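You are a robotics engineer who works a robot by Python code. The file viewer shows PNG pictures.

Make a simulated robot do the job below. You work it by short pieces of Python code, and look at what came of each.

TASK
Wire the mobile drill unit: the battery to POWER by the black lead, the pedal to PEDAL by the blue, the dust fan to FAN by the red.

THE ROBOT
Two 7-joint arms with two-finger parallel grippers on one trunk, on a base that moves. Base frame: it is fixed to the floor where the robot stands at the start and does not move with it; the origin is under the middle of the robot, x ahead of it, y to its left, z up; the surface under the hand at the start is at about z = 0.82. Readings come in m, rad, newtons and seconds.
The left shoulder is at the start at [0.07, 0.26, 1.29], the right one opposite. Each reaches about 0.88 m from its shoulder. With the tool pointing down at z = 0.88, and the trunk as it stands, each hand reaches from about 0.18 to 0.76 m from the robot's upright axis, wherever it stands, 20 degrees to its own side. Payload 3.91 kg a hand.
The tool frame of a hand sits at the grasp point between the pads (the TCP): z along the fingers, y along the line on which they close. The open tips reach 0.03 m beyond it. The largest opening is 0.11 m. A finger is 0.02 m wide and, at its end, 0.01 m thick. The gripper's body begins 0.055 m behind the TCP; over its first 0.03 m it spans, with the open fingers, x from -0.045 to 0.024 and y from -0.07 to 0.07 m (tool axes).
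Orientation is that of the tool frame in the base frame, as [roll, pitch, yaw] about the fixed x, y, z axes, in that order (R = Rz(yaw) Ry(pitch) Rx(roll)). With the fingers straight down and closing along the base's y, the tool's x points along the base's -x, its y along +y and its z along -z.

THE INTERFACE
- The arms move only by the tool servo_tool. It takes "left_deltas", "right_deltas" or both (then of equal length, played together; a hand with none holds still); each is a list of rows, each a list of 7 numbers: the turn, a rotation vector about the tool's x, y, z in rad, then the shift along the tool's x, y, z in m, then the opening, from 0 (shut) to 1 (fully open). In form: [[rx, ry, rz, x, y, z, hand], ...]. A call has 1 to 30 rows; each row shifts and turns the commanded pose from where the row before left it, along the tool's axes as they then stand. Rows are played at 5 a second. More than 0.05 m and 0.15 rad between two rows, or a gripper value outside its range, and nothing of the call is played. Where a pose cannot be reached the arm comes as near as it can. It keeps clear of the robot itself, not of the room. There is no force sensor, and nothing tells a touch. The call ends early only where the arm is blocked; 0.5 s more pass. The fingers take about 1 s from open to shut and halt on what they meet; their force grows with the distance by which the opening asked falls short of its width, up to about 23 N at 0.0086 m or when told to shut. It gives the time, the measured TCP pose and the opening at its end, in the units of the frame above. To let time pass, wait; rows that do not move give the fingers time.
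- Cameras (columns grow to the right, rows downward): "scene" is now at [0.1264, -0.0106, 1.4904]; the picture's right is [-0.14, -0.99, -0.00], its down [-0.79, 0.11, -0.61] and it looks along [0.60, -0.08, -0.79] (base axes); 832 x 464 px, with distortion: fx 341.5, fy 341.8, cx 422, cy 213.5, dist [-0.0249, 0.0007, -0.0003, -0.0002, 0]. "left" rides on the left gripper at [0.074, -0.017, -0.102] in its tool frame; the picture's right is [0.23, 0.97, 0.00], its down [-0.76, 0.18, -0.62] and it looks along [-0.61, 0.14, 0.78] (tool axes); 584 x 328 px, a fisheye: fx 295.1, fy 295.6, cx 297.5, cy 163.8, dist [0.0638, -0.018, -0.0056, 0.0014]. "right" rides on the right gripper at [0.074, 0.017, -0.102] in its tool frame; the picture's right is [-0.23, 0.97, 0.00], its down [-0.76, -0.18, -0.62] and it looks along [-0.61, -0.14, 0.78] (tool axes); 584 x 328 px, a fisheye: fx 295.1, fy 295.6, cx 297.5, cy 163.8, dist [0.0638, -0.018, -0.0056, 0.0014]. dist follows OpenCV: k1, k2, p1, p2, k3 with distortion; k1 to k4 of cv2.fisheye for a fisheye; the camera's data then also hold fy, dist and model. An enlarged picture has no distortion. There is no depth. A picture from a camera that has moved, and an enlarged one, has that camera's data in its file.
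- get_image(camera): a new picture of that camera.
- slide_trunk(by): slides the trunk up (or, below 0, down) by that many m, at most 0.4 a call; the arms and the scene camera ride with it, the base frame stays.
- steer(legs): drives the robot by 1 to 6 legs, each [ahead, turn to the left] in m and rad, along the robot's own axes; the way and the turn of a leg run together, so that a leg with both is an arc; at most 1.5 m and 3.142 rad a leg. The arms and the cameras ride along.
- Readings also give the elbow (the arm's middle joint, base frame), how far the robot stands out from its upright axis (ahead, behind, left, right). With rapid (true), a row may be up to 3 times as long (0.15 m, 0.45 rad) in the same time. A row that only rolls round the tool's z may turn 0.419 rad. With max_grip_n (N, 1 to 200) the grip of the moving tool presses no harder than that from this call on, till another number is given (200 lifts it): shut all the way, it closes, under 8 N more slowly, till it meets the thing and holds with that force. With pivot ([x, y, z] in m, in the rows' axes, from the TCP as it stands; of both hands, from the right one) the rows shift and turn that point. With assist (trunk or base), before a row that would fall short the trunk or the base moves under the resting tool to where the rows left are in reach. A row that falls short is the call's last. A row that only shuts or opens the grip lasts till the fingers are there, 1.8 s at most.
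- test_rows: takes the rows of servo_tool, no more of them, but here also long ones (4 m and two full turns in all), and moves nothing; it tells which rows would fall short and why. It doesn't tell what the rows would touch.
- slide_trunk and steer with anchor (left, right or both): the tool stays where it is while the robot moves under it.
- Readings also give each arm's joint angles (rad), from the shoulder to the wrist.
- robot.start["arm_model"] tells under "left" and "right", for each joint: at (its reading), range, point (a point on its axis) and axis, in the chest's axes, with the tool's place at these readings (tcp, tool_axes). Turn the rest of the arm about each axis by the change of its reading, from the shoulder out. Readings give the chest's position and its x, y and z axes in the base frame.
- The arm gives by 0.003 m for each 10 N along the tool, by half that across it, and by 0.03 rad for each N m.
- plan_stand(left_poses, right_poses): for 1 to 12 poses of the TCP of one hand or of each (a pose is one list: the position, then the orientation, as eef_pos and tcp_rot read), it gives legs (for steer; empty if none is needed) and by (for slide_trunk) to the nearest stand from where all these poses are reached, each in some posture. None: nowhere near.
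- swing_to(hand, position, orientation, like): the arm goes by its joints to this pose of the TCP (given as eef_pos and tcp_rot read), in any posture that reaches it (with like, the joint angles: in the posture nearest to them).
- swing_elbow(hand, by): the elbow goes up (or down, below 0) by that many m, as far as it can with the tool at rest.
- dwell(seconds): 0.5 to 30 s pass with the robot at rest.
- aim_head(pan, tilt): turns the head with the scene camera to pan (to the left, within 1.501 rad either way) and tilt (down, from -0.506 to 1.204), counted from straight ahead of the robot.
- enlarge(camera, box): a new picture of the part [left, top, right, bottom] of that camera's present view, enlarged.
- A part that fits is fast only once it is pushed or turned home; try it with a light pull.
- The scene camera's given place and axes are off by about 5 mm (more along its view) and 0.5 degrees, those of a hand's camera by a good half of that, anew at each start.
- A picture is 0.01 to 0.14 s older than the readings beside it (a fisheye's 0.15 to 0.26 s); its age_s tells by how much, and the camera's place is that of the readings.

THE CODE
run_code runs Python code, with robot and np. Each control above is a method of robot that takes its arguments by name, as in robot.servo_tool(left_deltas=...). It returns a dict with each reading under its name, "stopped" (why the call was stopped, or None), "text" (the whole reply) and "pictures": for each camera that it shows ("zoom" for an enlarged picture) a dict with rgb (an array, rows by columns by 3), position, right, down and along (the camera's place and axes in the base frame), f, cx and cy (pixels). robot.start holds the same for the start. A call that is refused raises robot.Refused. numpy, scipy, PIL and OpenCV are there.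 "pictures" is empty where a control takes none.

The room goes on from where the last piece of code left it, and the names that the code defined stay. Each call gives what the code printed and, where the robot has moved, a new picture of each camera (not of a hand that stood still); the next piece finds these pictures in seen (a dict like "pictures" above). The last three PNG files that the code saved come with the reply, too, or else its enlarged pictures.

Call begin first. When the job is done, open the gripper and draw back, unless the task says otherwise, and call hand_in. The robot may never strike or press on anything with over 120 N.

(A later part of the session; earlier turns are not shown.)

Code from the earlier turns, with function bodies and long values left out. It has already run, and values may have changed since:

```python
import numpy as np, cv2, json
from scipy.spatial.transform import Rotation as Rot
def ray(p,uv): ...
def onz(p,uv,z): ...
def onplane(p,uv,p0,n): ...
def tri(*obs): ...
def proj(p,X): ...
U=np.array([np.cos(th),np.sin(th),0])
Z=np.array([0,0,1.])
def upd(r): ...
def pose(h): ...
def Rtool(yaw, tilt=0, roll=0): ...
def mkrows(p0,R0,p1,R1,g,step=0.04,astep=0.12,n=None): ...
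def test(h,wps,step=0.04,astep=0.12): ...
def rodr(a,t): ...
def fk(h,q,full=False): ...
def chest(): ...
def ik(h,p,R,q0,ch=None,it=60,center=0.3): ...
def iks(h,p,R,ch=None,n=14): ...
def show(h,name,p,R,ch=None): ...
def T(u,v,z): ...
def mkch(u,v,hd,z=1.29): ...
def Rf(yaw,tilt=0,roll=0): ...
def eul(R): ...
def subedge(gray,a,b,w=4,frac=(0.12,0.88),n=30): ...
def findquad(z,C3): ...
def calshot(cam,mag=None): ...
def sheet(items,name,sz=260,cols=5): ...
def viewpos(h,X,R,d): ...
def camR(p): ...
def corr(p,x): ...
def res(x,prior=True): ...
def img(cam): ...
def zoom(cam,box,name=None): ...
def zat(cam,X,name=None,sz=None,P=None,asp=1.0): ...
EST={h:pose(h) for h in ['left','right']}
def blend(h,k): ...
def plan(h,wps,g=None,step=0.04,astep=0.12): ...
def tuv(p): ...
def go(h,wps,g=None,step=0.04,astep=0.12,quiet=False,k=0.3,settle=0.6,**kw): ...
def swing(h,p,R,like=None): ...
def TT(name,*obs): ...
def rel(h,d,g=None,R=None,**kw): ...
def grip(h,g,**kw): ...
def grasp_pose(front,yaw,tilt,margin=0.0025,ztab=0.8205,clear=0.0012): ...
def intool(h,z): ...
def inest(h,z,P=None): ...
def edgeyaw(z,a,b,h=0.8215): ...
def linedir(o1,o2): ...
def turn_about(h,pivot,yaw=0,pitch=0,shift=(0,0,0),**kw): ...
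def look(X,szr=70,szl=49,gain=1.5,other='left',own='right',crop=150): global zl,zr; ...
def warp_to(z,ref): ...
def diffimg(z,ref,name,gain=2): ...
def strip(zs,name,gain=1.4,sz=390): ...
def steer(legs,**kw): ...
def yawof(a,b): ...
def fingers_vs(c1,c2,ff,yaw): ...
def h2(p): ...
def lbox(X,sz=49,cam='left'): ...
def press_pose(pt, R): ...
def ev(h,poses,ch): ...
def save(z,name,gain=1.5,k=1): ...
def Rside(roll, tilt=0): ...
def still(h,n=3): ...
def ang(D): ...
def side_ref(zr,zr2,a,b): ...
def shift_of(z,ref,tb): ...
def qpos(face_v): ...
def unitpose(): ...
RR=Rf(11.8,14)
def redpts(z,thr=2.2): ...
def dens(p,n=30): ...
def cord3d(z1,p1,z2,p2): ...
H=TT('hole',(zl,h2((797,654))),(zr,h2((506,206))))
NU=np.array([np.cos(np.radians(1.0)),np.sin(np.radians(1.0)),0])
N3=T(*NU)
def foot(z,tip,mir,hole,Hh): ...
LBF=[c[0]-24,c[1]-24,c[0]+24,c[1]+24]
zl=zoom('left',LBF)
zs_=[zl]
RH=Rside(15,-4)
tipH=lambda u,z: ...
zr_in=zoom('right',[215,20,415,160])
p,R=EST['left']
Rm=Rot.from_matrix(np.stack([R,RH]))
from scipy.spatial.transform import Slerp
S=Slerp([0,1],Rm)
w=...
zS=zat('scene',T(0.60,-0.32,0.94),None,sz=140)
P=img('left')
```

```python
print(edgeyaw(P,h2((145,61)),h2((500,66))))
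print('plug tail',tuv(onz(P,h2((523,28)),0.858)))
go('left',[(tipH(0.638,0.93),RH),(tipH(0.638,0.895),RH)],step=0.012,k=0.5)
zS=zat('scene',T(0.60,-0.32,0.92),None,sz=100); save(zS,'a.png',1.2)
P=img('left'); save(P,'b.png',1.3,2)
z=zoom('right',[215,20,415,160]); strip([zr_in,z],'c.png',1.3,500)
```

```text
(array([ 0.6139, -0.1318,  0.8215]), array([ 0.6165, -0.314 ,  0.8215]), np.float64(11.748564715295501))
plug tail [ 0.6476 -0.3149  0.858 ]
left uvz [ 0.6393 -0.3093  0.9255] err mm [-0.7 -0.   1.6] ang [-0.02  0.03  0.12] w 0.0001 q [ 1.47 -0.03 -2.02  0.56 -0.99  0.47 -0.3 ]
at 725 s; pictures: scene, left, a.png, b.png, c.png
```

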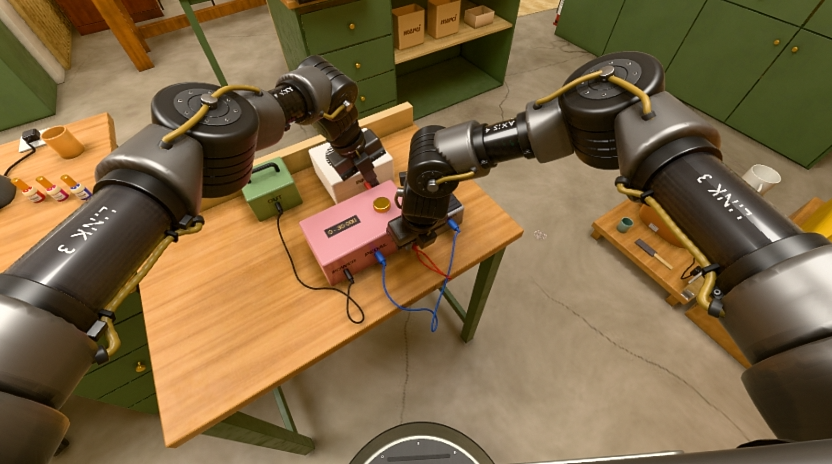

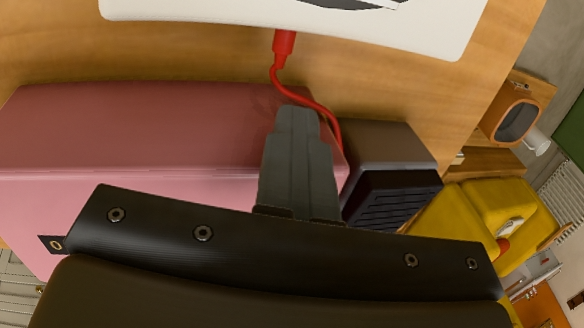

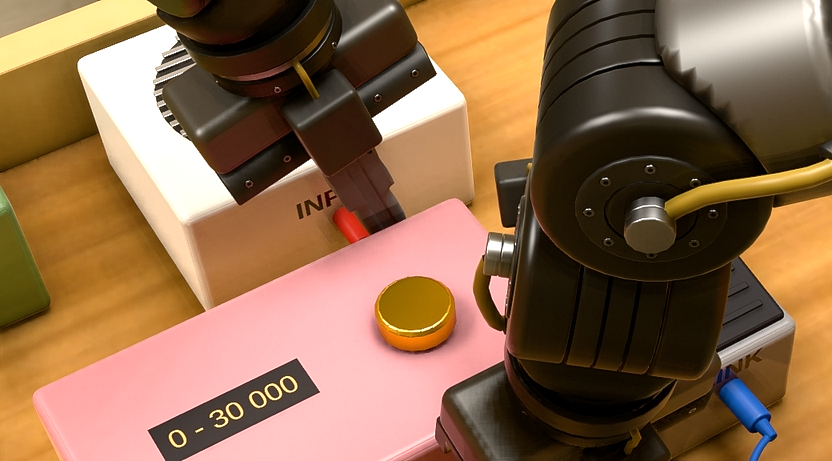

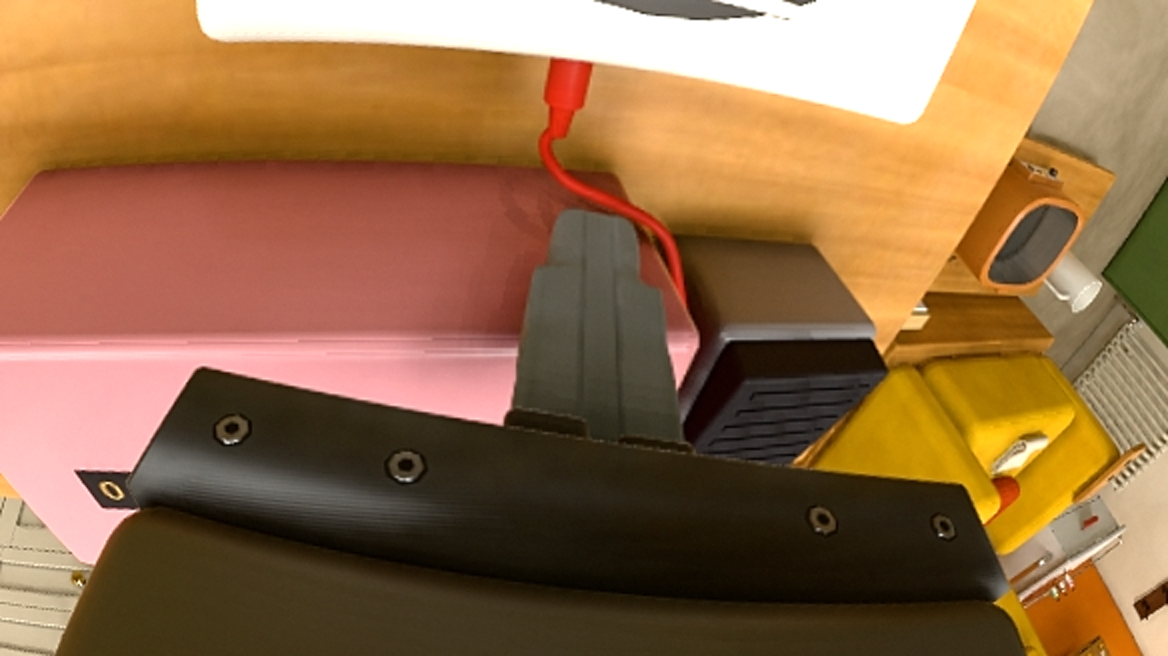

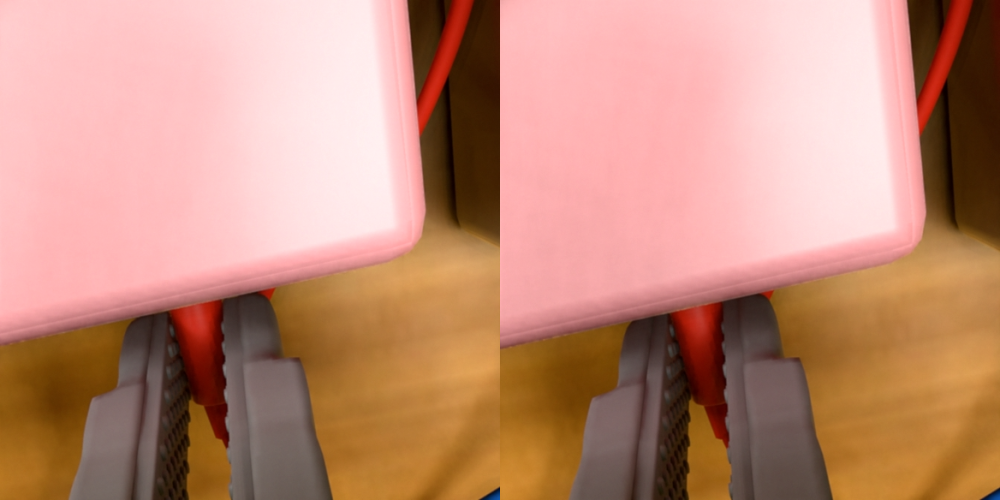

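```python
EB=[215,20,415,160]
def edge_mm(z):
    a=z['rgb'].astype(float); ys=[]
    for x in range(20,130,10):
        b=a[:,x-3:x+4,2].mean(1); b=cv2.GaussianBlur(b[:,None],(1,5),0)[:,0]
        gdy=np.diff(b); y=np.argmin(gdy[300:520])+300
        wv=np.clip(-gdy[y-4:y+5],0,None); ys.append((x,(np.arange(y-4,y+5)*wv).sum()/wv.sum()+0.5))
    ze=inest('right',z,(PR0[0],PR0[1]))
    return np.mean([(onz(ze,q,0.911)-H)@N3 for q in ys])*1000
PR0=EST['right']
e0=edge_mm(zr_in); print('edge ref',e0,edge_mm(zoom('right',EB)))
def gauge():
    z=zoom('right',EB); e=e0-edge_mm(z)
    lagR=(EST['right'][0]-pose('right')[0])@N3*1000; lagL=(pose('left')[0]-EST['left'][0])@N3*1000
    print('   in %.2f mm  lagR %.1f lagL %.1f'%(e,lagR,lagL)); return z
for d in [0.008,0.002,0.0015]:
    rel('left',tuple(-NU*d),step=0.003,quiet=True); print(tuv(pose('left')[0])); gauge()
P=img('left'); save(P,'b.png',1.3,2)
```

```text
edge ref 2.699145636601919 2.293466953565678
[ 0.6338 -0.3099  0.9248]
   in 0.37 mm  lagR 1.4 lagL 2.1
[ 0.6328 -0.3087  0.9249]
   in 0.48 mm  lagR 1.3 lagL 3.1
[ 0.6327 -0.3084  0.9249]
   in 0.69 mm  lagR 1.2 lagL 4.5
at 729 s; pictures: scene, left, b.png
```

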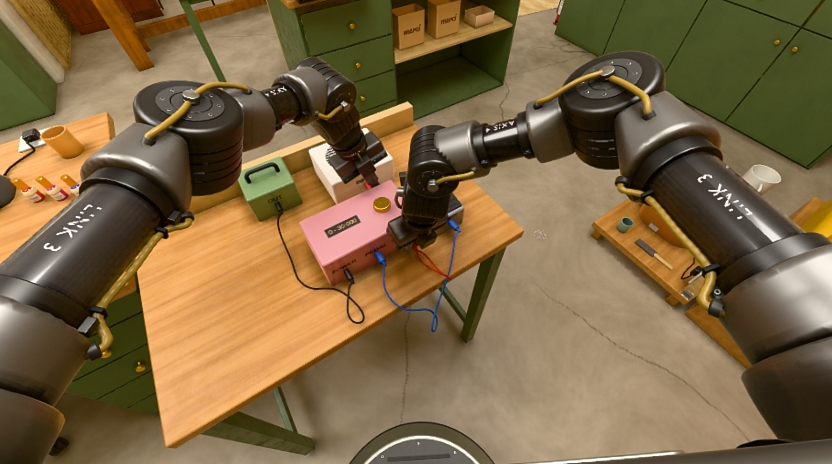

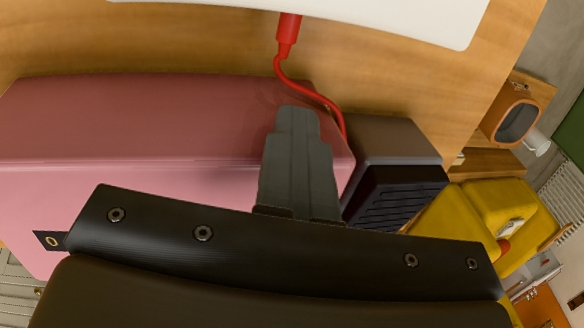

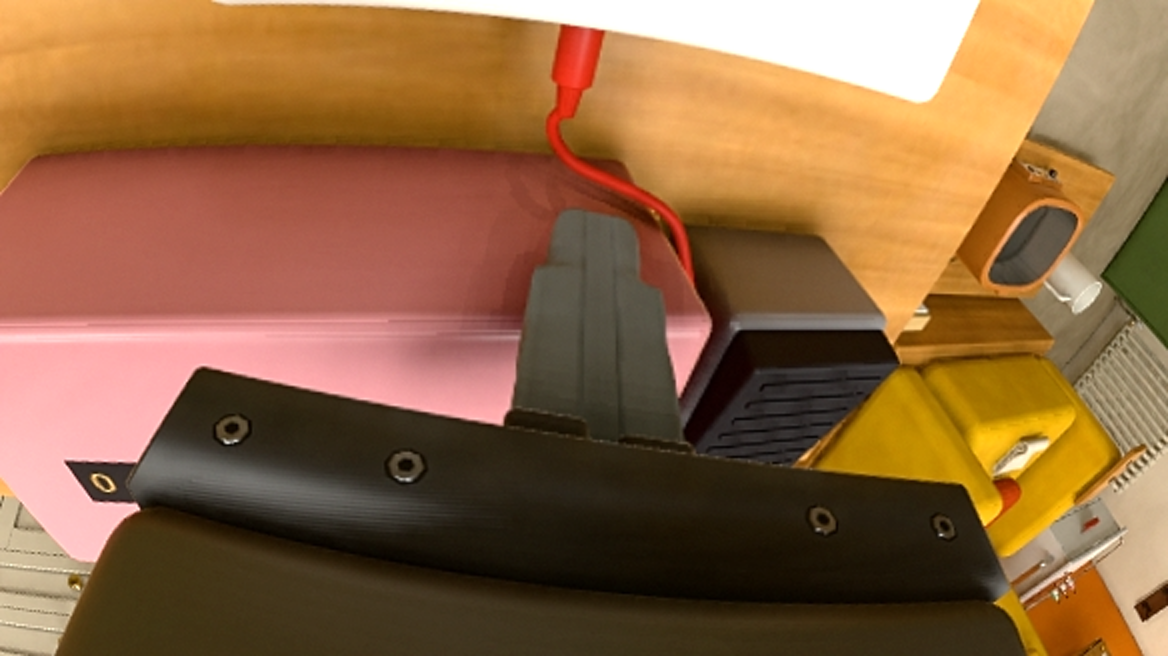

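```python
for d in [0.002]*4:
    rel('right',tuple(NU*d),step=0.002,quiet=True); print(tuv(pose('right')[0]),tuv(pose('left')[0])); z=gauge()
strip([zr_in,z],'c.png',1.3,500)
P=img('left'); save(P,'b.png',1.3,2)
```

```text
[ 0.4639 -0.3157  0.8871] [ 0.6327 -0.3084  0.925 ]
   in 1.90 mm  lagR 2.1 lagL 4.5
[ 0.4651 -0.3157  0.8874] [ 0.6327 -0.3083  0.9253]
   in 2.84 mm  lagR 2.9 lagL 4.5
[ 0.4664 -0.3157  0.8869] [ 0.6322 -0.3086  0.9255]
   in 3.73 mm  lagR 3.7 lagL 4.0
[ 0.4708 -0.3154  0.886 ] [ 0.6322 -0.3088  0.9252]
   in 7.21 mm  lagR 1.2 lagL 4.0
at 733 s; pictures: scene, right, c.png, b.png
```

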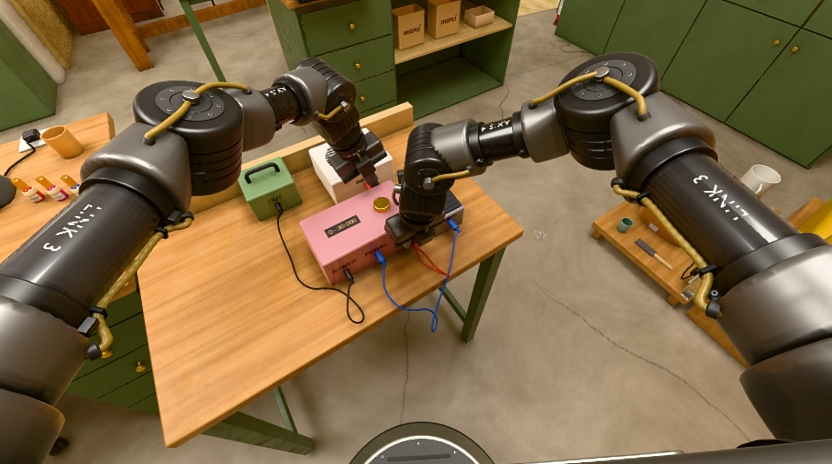

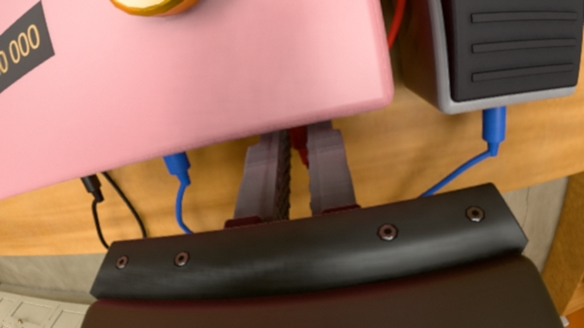

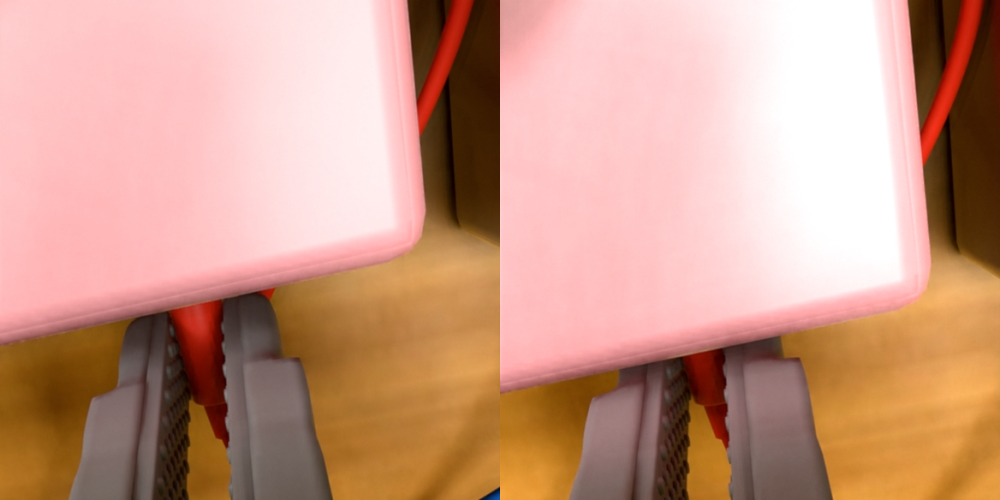

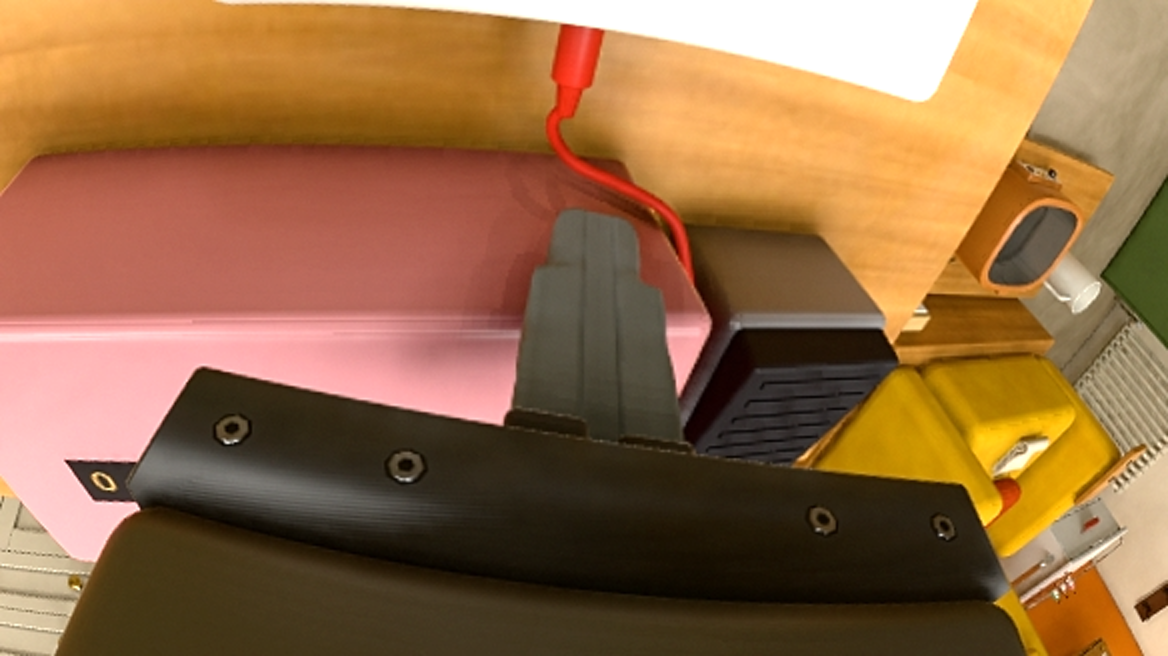

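```python
for d in [0.002]*2:
    rel('right',tuple(NU*d),step=0.002,quiet=True); print(tuv(pose('right')[0]),tuv(pose('left')[0])); z=gauge()
rel('right',tuple(-NU*0.0035),step=0.002,quiet=True); print(tuv(pose('right')[0]),tuv(pose('left')[0])); z=gauge()
rel('left',tuple(NU*0.011),step=0.003,quiet=True); print(tuv(pose('right')[0]),tuv(pose('left')[0])); z=gauge()
```

```text
[ 0.4706 -0.3165  0.8876] [ 0.6322 -0.3087  0.9254]
   in 7.92 mm  lagR 3.5 lagL 4.0
[ 0.4707 -0.3166  0.8877] [ 0.6322 -0.3087  0.9257]
   in 8.09 mm  lagR 5.4 lagL 4.0
[ 0.4705 -0.3165  0.8876] [ 0.6322 -0.3086  0.9252]
   in 7.81 mm  lagR 2.1 lagL 4.0
[ 0.4717 -0.3163  0.8858] [ 0.6384 -0.3101  0.9245]
   in 7.71 mm  lagR 0.8 lagL -0.8
at 738 s; pictures: scene, left, 1249_zoom.png, 1252_zoom.png, 1255_zoom.png
```

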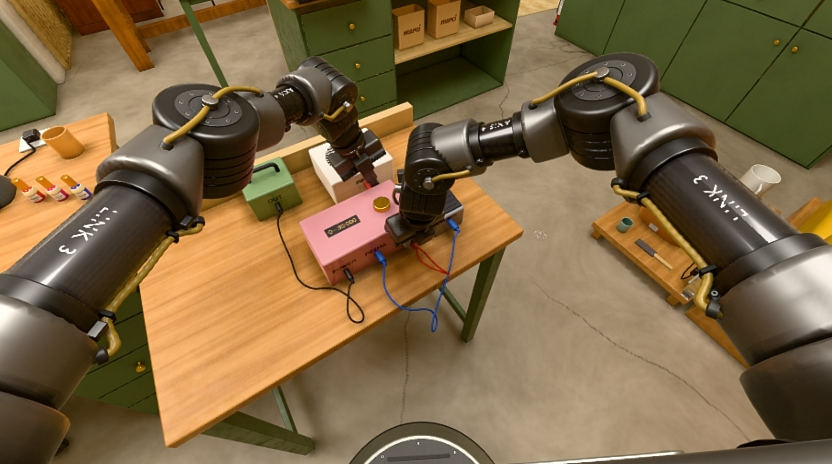

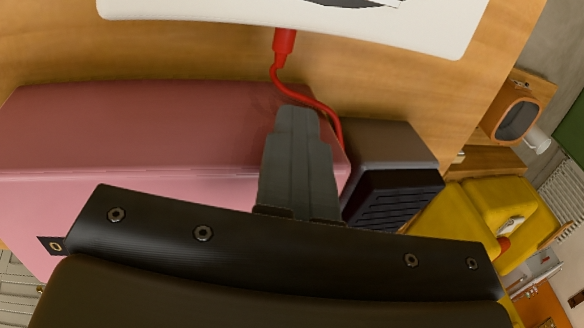

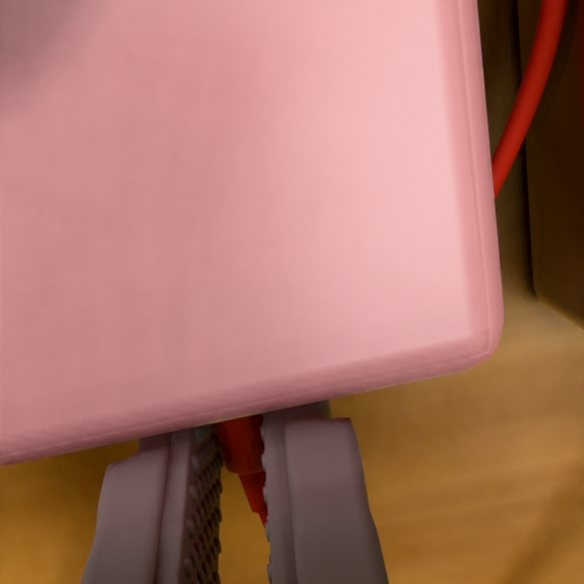

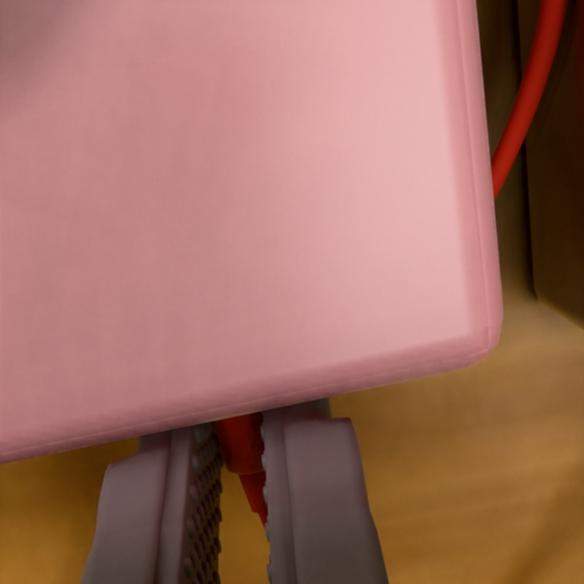

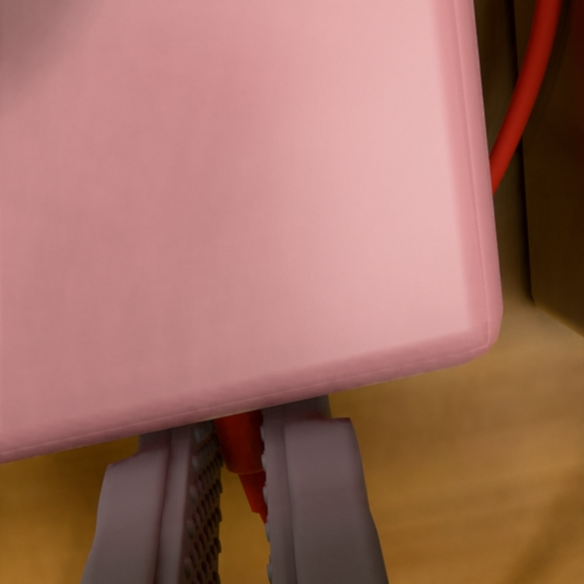

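```python
go('left',[(tipH(0.638,0.93),RH),(tipH(0.636,1.0),RH)],step=0.02,k=0)
wb=[w[2],w[1],w[0]]
go('left',wb,step=0.03)
RV2=Rtool(-76,22); pv2=viewpos('left',H-0.005*U,RV2,0.32)+0.025*Z; print(tuv(pv2))
go('left',[(pv2+T(0.0,0.02,0.04),RV2)],g=1.0,step=0.02)
go('left',[(pv2,RV2)],step=0.02)
PLs=img('left'); c=proj(PLs,H-0.003*U); LBF=[c[0]-24,c[1]-24,c[0]+24,c[1]+24]
zl=zoom('left',LBF); save(zl,'a.png',1.8,2)
```

```text
left uvz [ 0.6414 -0.3078  1.0282] err mm [ 3.4  1.4 -0.7] ang [-0.1   0.19 -0.1 ] w 0.0001 q [ 1.64  0.04 -1.92  0.74 -1.14  0.45 -0.26]
left uvz [ 0.4712 -0.1127  1.0407] err mm [ 1.2 -2.7  0.7] ang [-0.22 -0.04 -0.47] w 0.0001 q [ 1.62  0.73 -1.62  2.3  -1.22 -0.2   2.17]
[ 0.447  -0.1507  0.9771]
left uvz [ 0.4467 -0.1314  1.0182] err mm [-0.3 -0.6  1.1] ang [-0.01  0.03 -0.31] w 0.1097 q [ 1.57  0.65 -1.63  2.3  -1.21 -0.27  2.16]
left uvz [ 0.4486 -0.1508  0.976 ] err mm [ 1.6 -0.1 -1.1] ang [ 0.02 -0.08 -0.2 ] w 0.1097 q [ 1.46  0.6  -1.66  2.2  -1.17 -0.36  2.07]
at 748 s; pictures: scene, left, a.png
```

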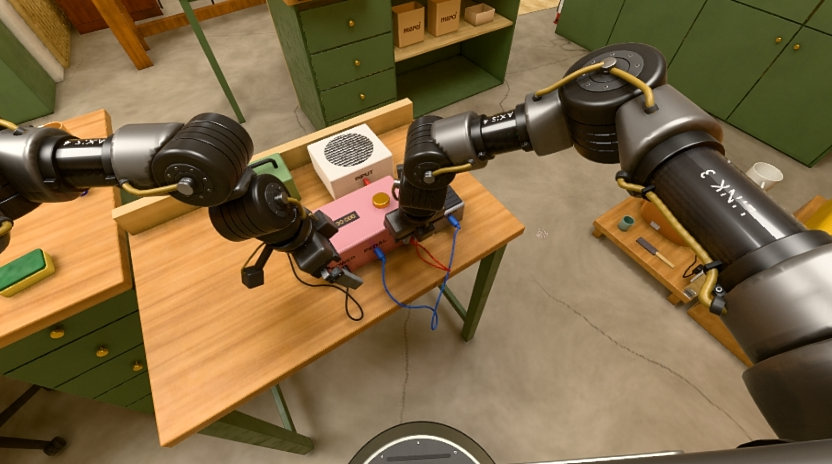

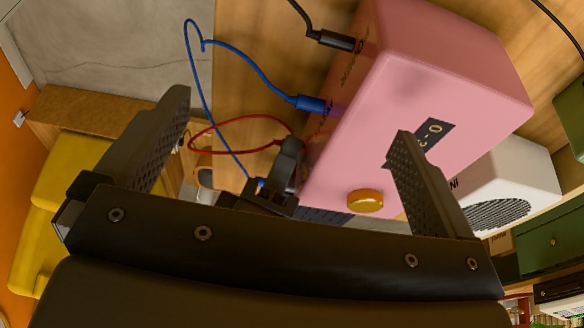

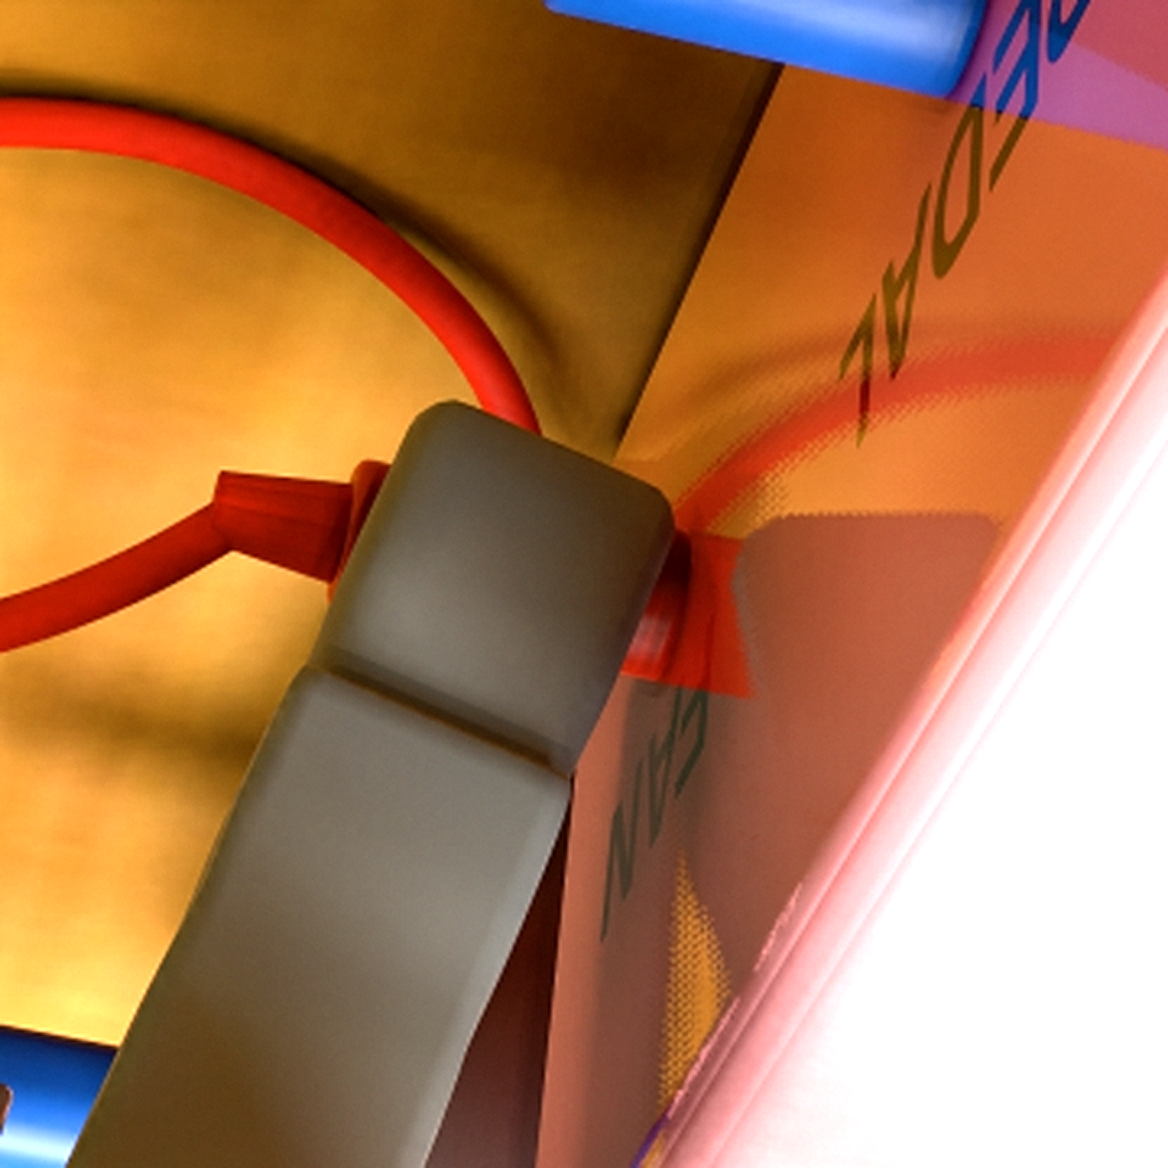

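```python
za=zl; gauge()
rel('right',tuple(-NU*0.0035),step=0.002,quiet=True); print(tuv(pose('right')[0])); gauge(); zb=zoom('left',LBF)
rel('right',tuple(NU*0.0025),step=0.002,quiet=True); print(tuv(pose('right')[0])); gauge(); zc=zoom('left',LBF)
strip([za,zb,zc],'a.png',1.7,520)
```

```text
in 7.61 mm  lagR 0.7 lagL 1.1
[ 0.4715 -0.3163  0.8856]
   in 7.29 mm  lagR -2.5 lagL 2.4
[ 0.4715 -0.3163  0.8856]
   in 7.36 mm  lagR 0.0 lagL 2.0
at 750 s; pictures: scene, a.png
```

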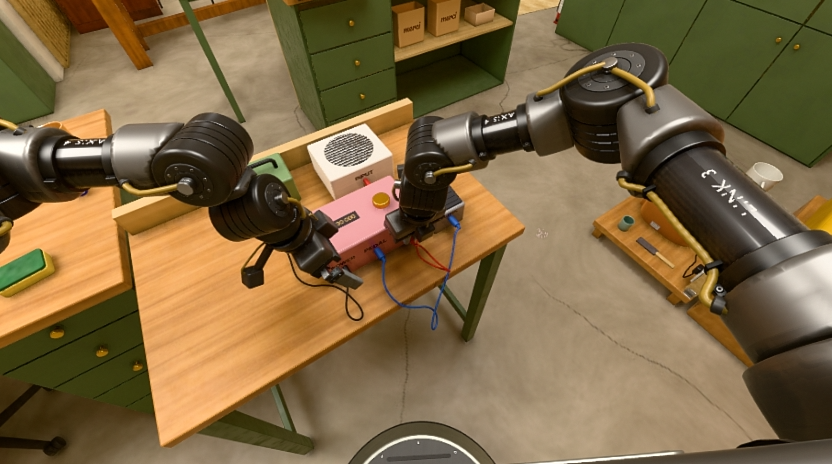

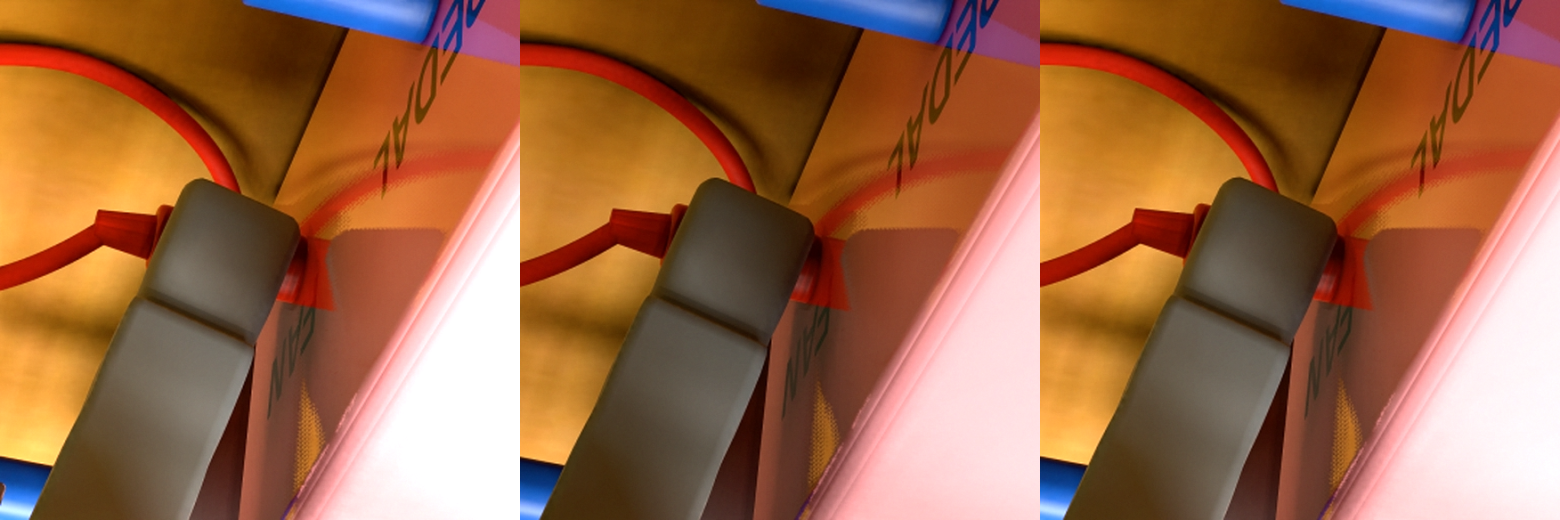

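```python
grip('right',0.26)
rel('right',(-0.004,0,0.012),step=0.004,quiet=True)
rel('right',(-0.012,0,0.05),step=0.012)
zl=zoom('left',LBF); save(zl,'a.png',1.8,2)
```

```text
right width 0.029
right uvz [ 0.4548 -0.3171  0.9474] err mm [-0.8 -1.3 -1.9] ang [ 0.15  0.31 -0.06] w 0.029 q [ 1.66  0.06 -2.    1.63 -1.01 -0.14 -0.54]
at 755 s; pictures: scene, right, a.png
```

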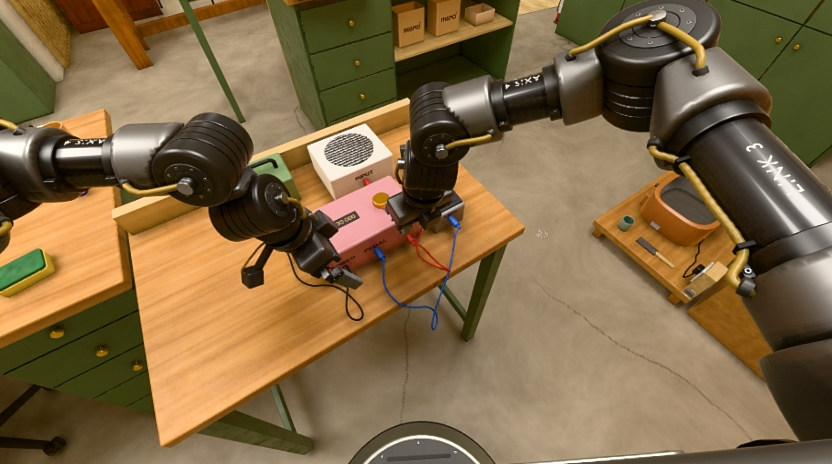

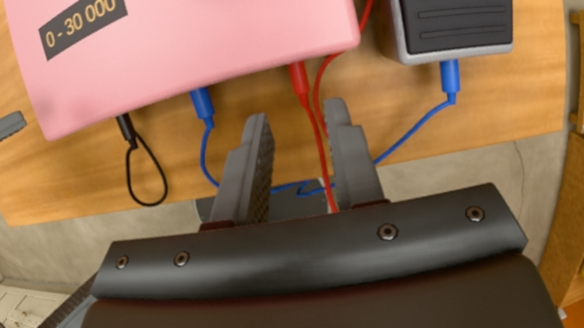

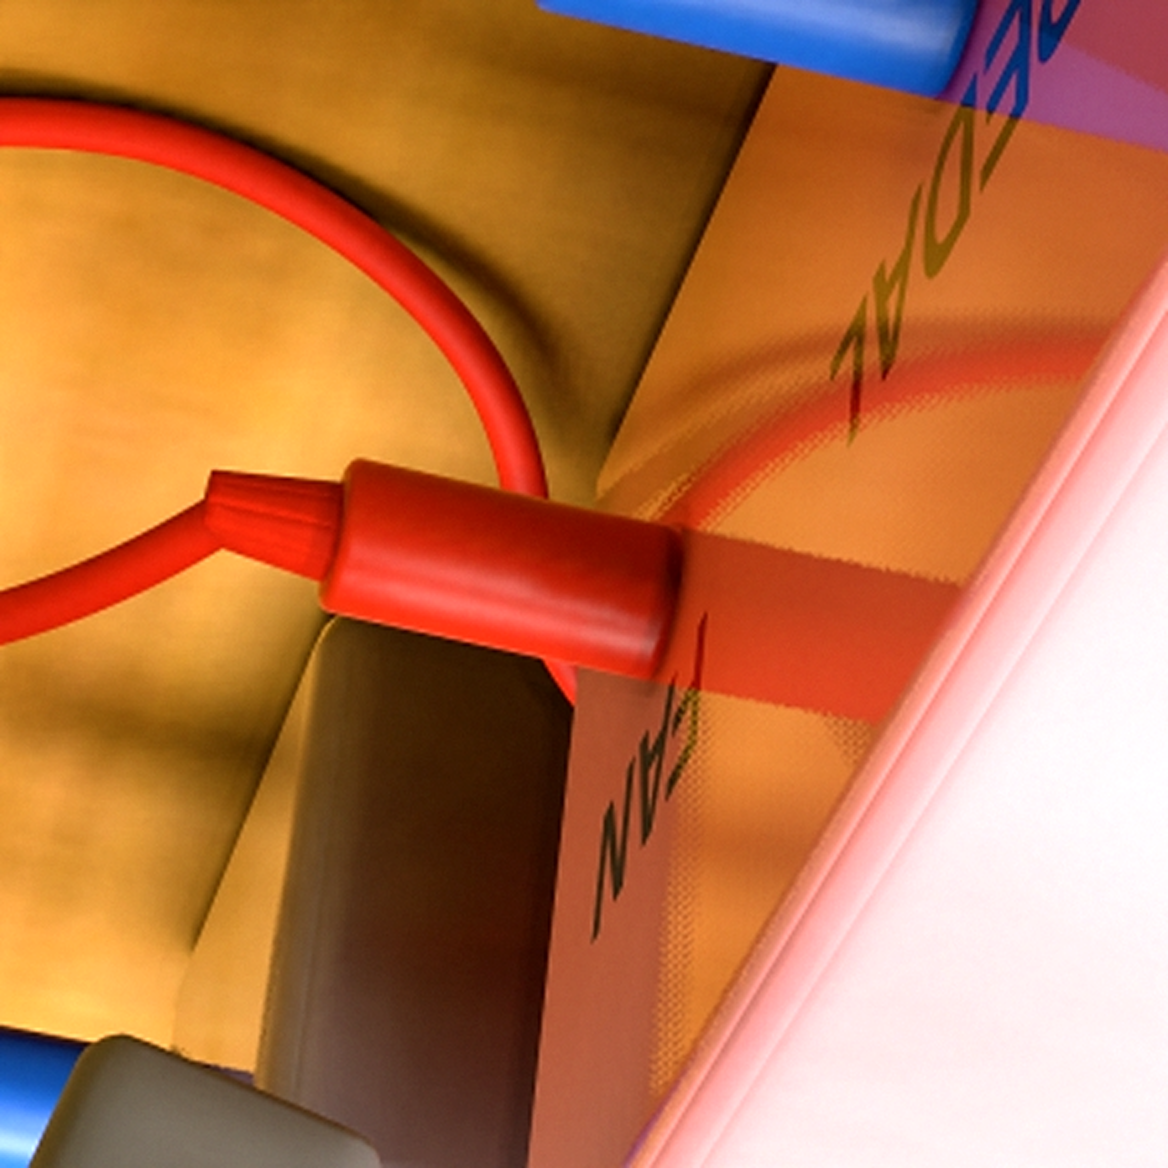

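```python
go('right',[(T(0.44,-0.34,1.02),RR),(T(0.40,-0.50,1.08),RR)],g=None,step=0.03)
grip('right',1.0)
zz=[]
for X in [T(0.480,-0.168,0.858),T(0.482,-0.241,0.858),T(0.468,-0.425,0.858)]:
    zz.append(zat('left',X,None,sz=56))
strip(zz,'a.png',1.8,520)
```

```text
right uvz [ 0.4026 -0.4998  1.0798] err mm [ 2.6  0.2 -0.2] ang [ 0.22  0.18 -0.05] w 0.029 q [ 1.92  0.52 -1.99  1.78 -1.09  0.09 -0.83]
right width 0.11
at 760 s; pictures: scene, right, a.png
```

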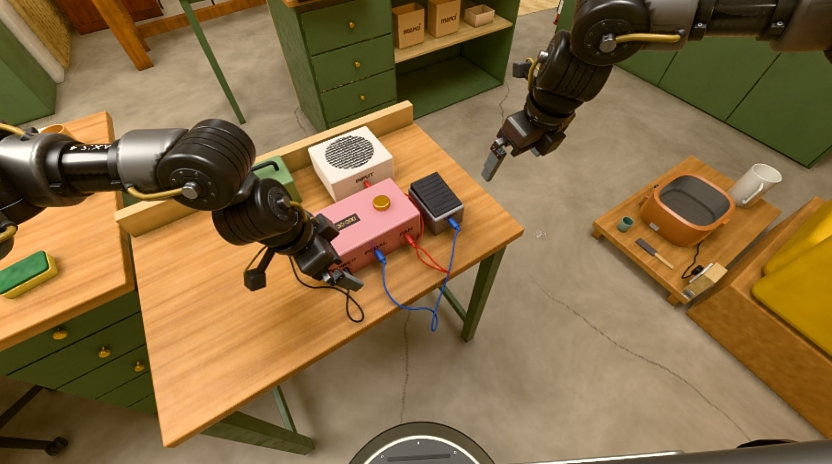

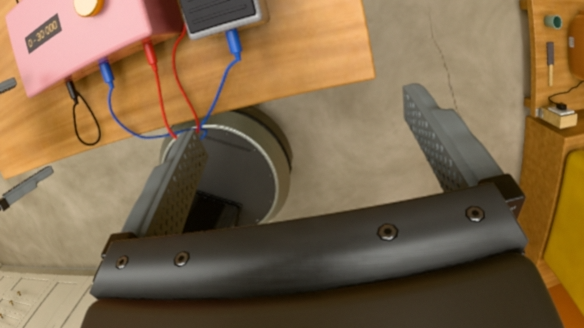

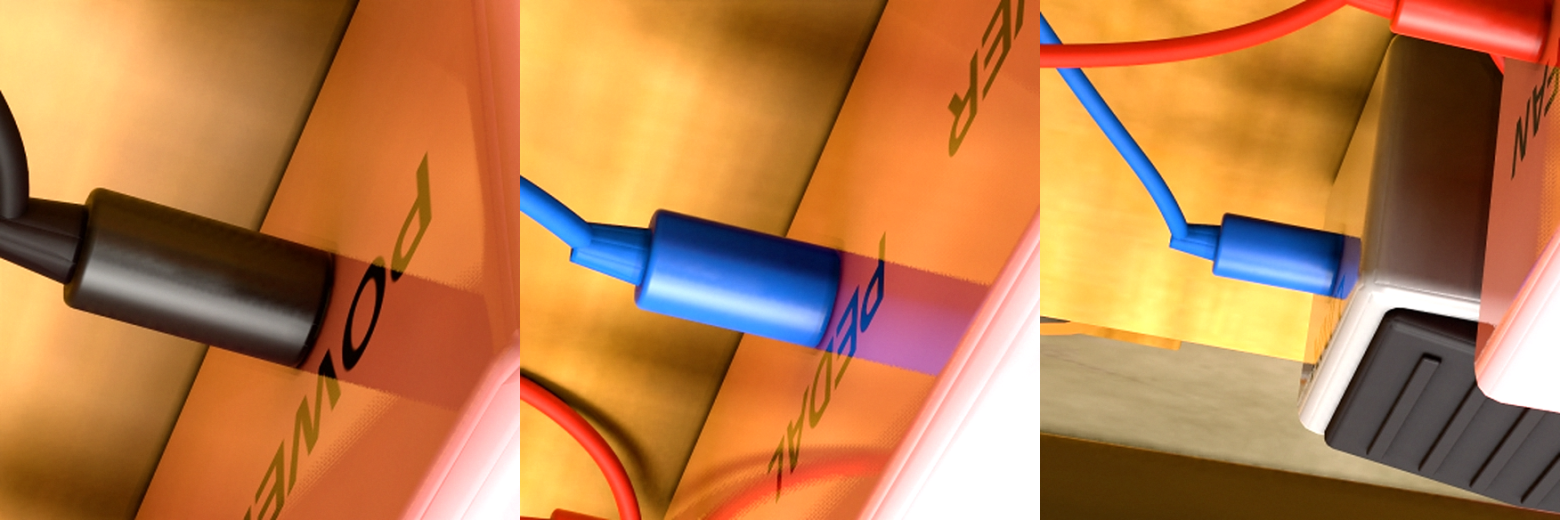

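```python
RV3=Rtool(-76,15)
w1=[(T(0.47,-0.11,1.05),RV3),(T(0.655,-0.15,1.03),RV3)]
print(ev('left',w1+[(T(0.69,0.02,1.02),RV3)],chest())); test('left',w1)
go('left',w1,step=0.03)
z1=zat('left',T(0.678,-0.313,0.858),None,sz=56)
go('left',[(T(0.70,0.03,1.03),RV3)],step=0.03)
z2=zat('left',T(0.736,-0.099,0.858),None,sz=56)
strip([z1,z2],'a.png',1.5,584)
```

```text
0.26(j4 q7  2.2)  0.48(j5 q7  1.6)  0.42(j5 q7  1.2)
8 every row is in reach
left uvz [ 0.6577 -0.1499  1.0303] err mm [2.7 0.1 0.3] ang [-0.3   0.19  0.27] w 0.1097 q [ 1.7   0.56 -1.83  1.43 -1.13  0.17  1.48]
left uvz [0.6996 0.0325 1.0272] err mm [-0.4  2.5 -2.8] ang [-0.   -0.03  0.29] w 0.1097 q [ 1.76  0.93 -1.92  1.5  -1.14  0.23  1.18]
at 766 s; pictures: scene, left, a.png
```

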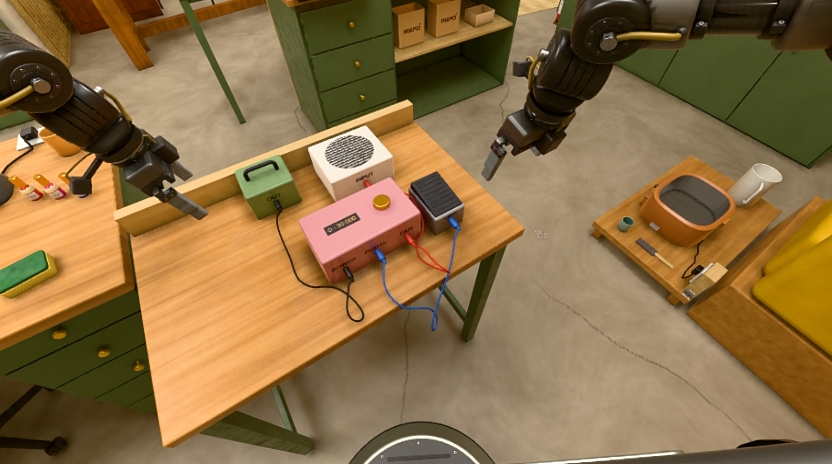

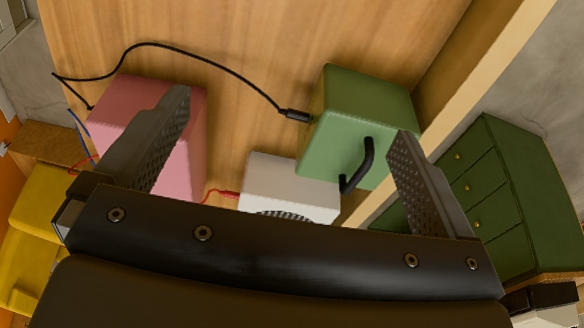

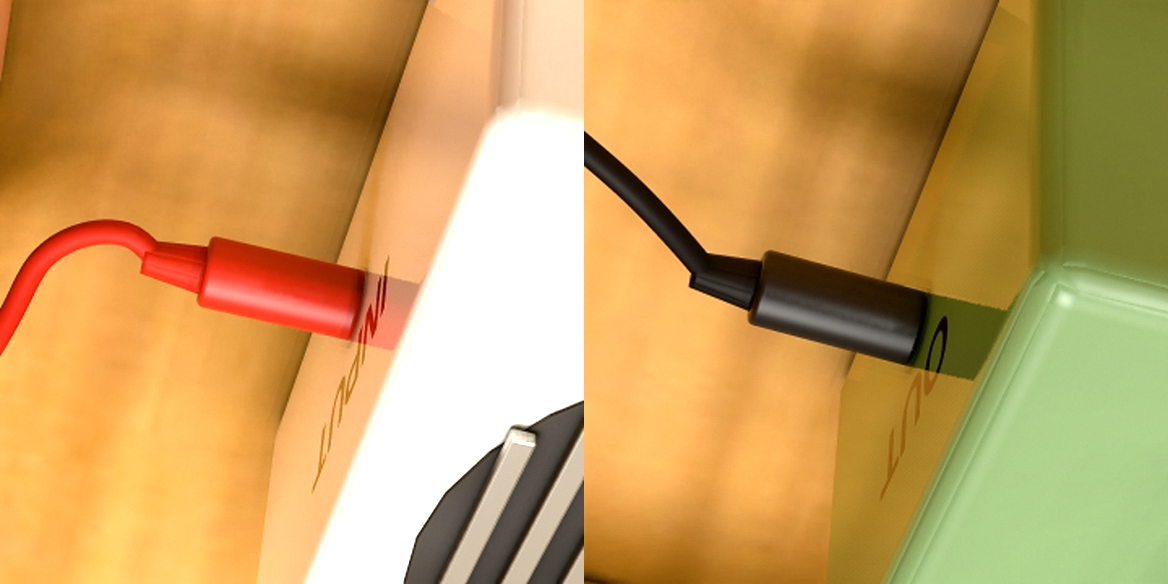

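```python
w2=[(T(0.55,0.15,1.12),RV3)]
test('left',w2); go('left',w2,step=0.03)
w3=[(T(0.36,-0.56,1.13),RR)]
test('right',w3); go('right',w3,step=0.03)
upd(robot.dwell(seconds=5))
try: unitpose()
except Exception as e: print(e)
z=zat('scene',T(0.58,-0.27,0.86),None,sz=340,asp=832/464); save(z,'a.png',1.15,2)
save(robot.start['pictures']['scene'],'b.png',1.1,1)
```

```text
6 every row is in reach
left uvz [0.5505 0.151  1.1188] err mm [ 0.5  1.  -1.2] ang [-0.   -0.03  0.29] w 0.1097 q [ 2.21  1.4  -1.94  2.2  -1.46  0.28  1.4 ]
3 every row is in reach
right uvz [ 0.3566 -0.5601  1.1264] err mm [-3.4 -0.1 -3.6] ang [-0.08  0.24 -0.01] w 0.11 q [ 2.04  0.68 -1.99  1.81 -1.17  0.18 -0.97]
display shift mm [1.  1.4 0. ] yaw 12.5
at 775 s; pictures: scene, right, left, a.png, b.png
```

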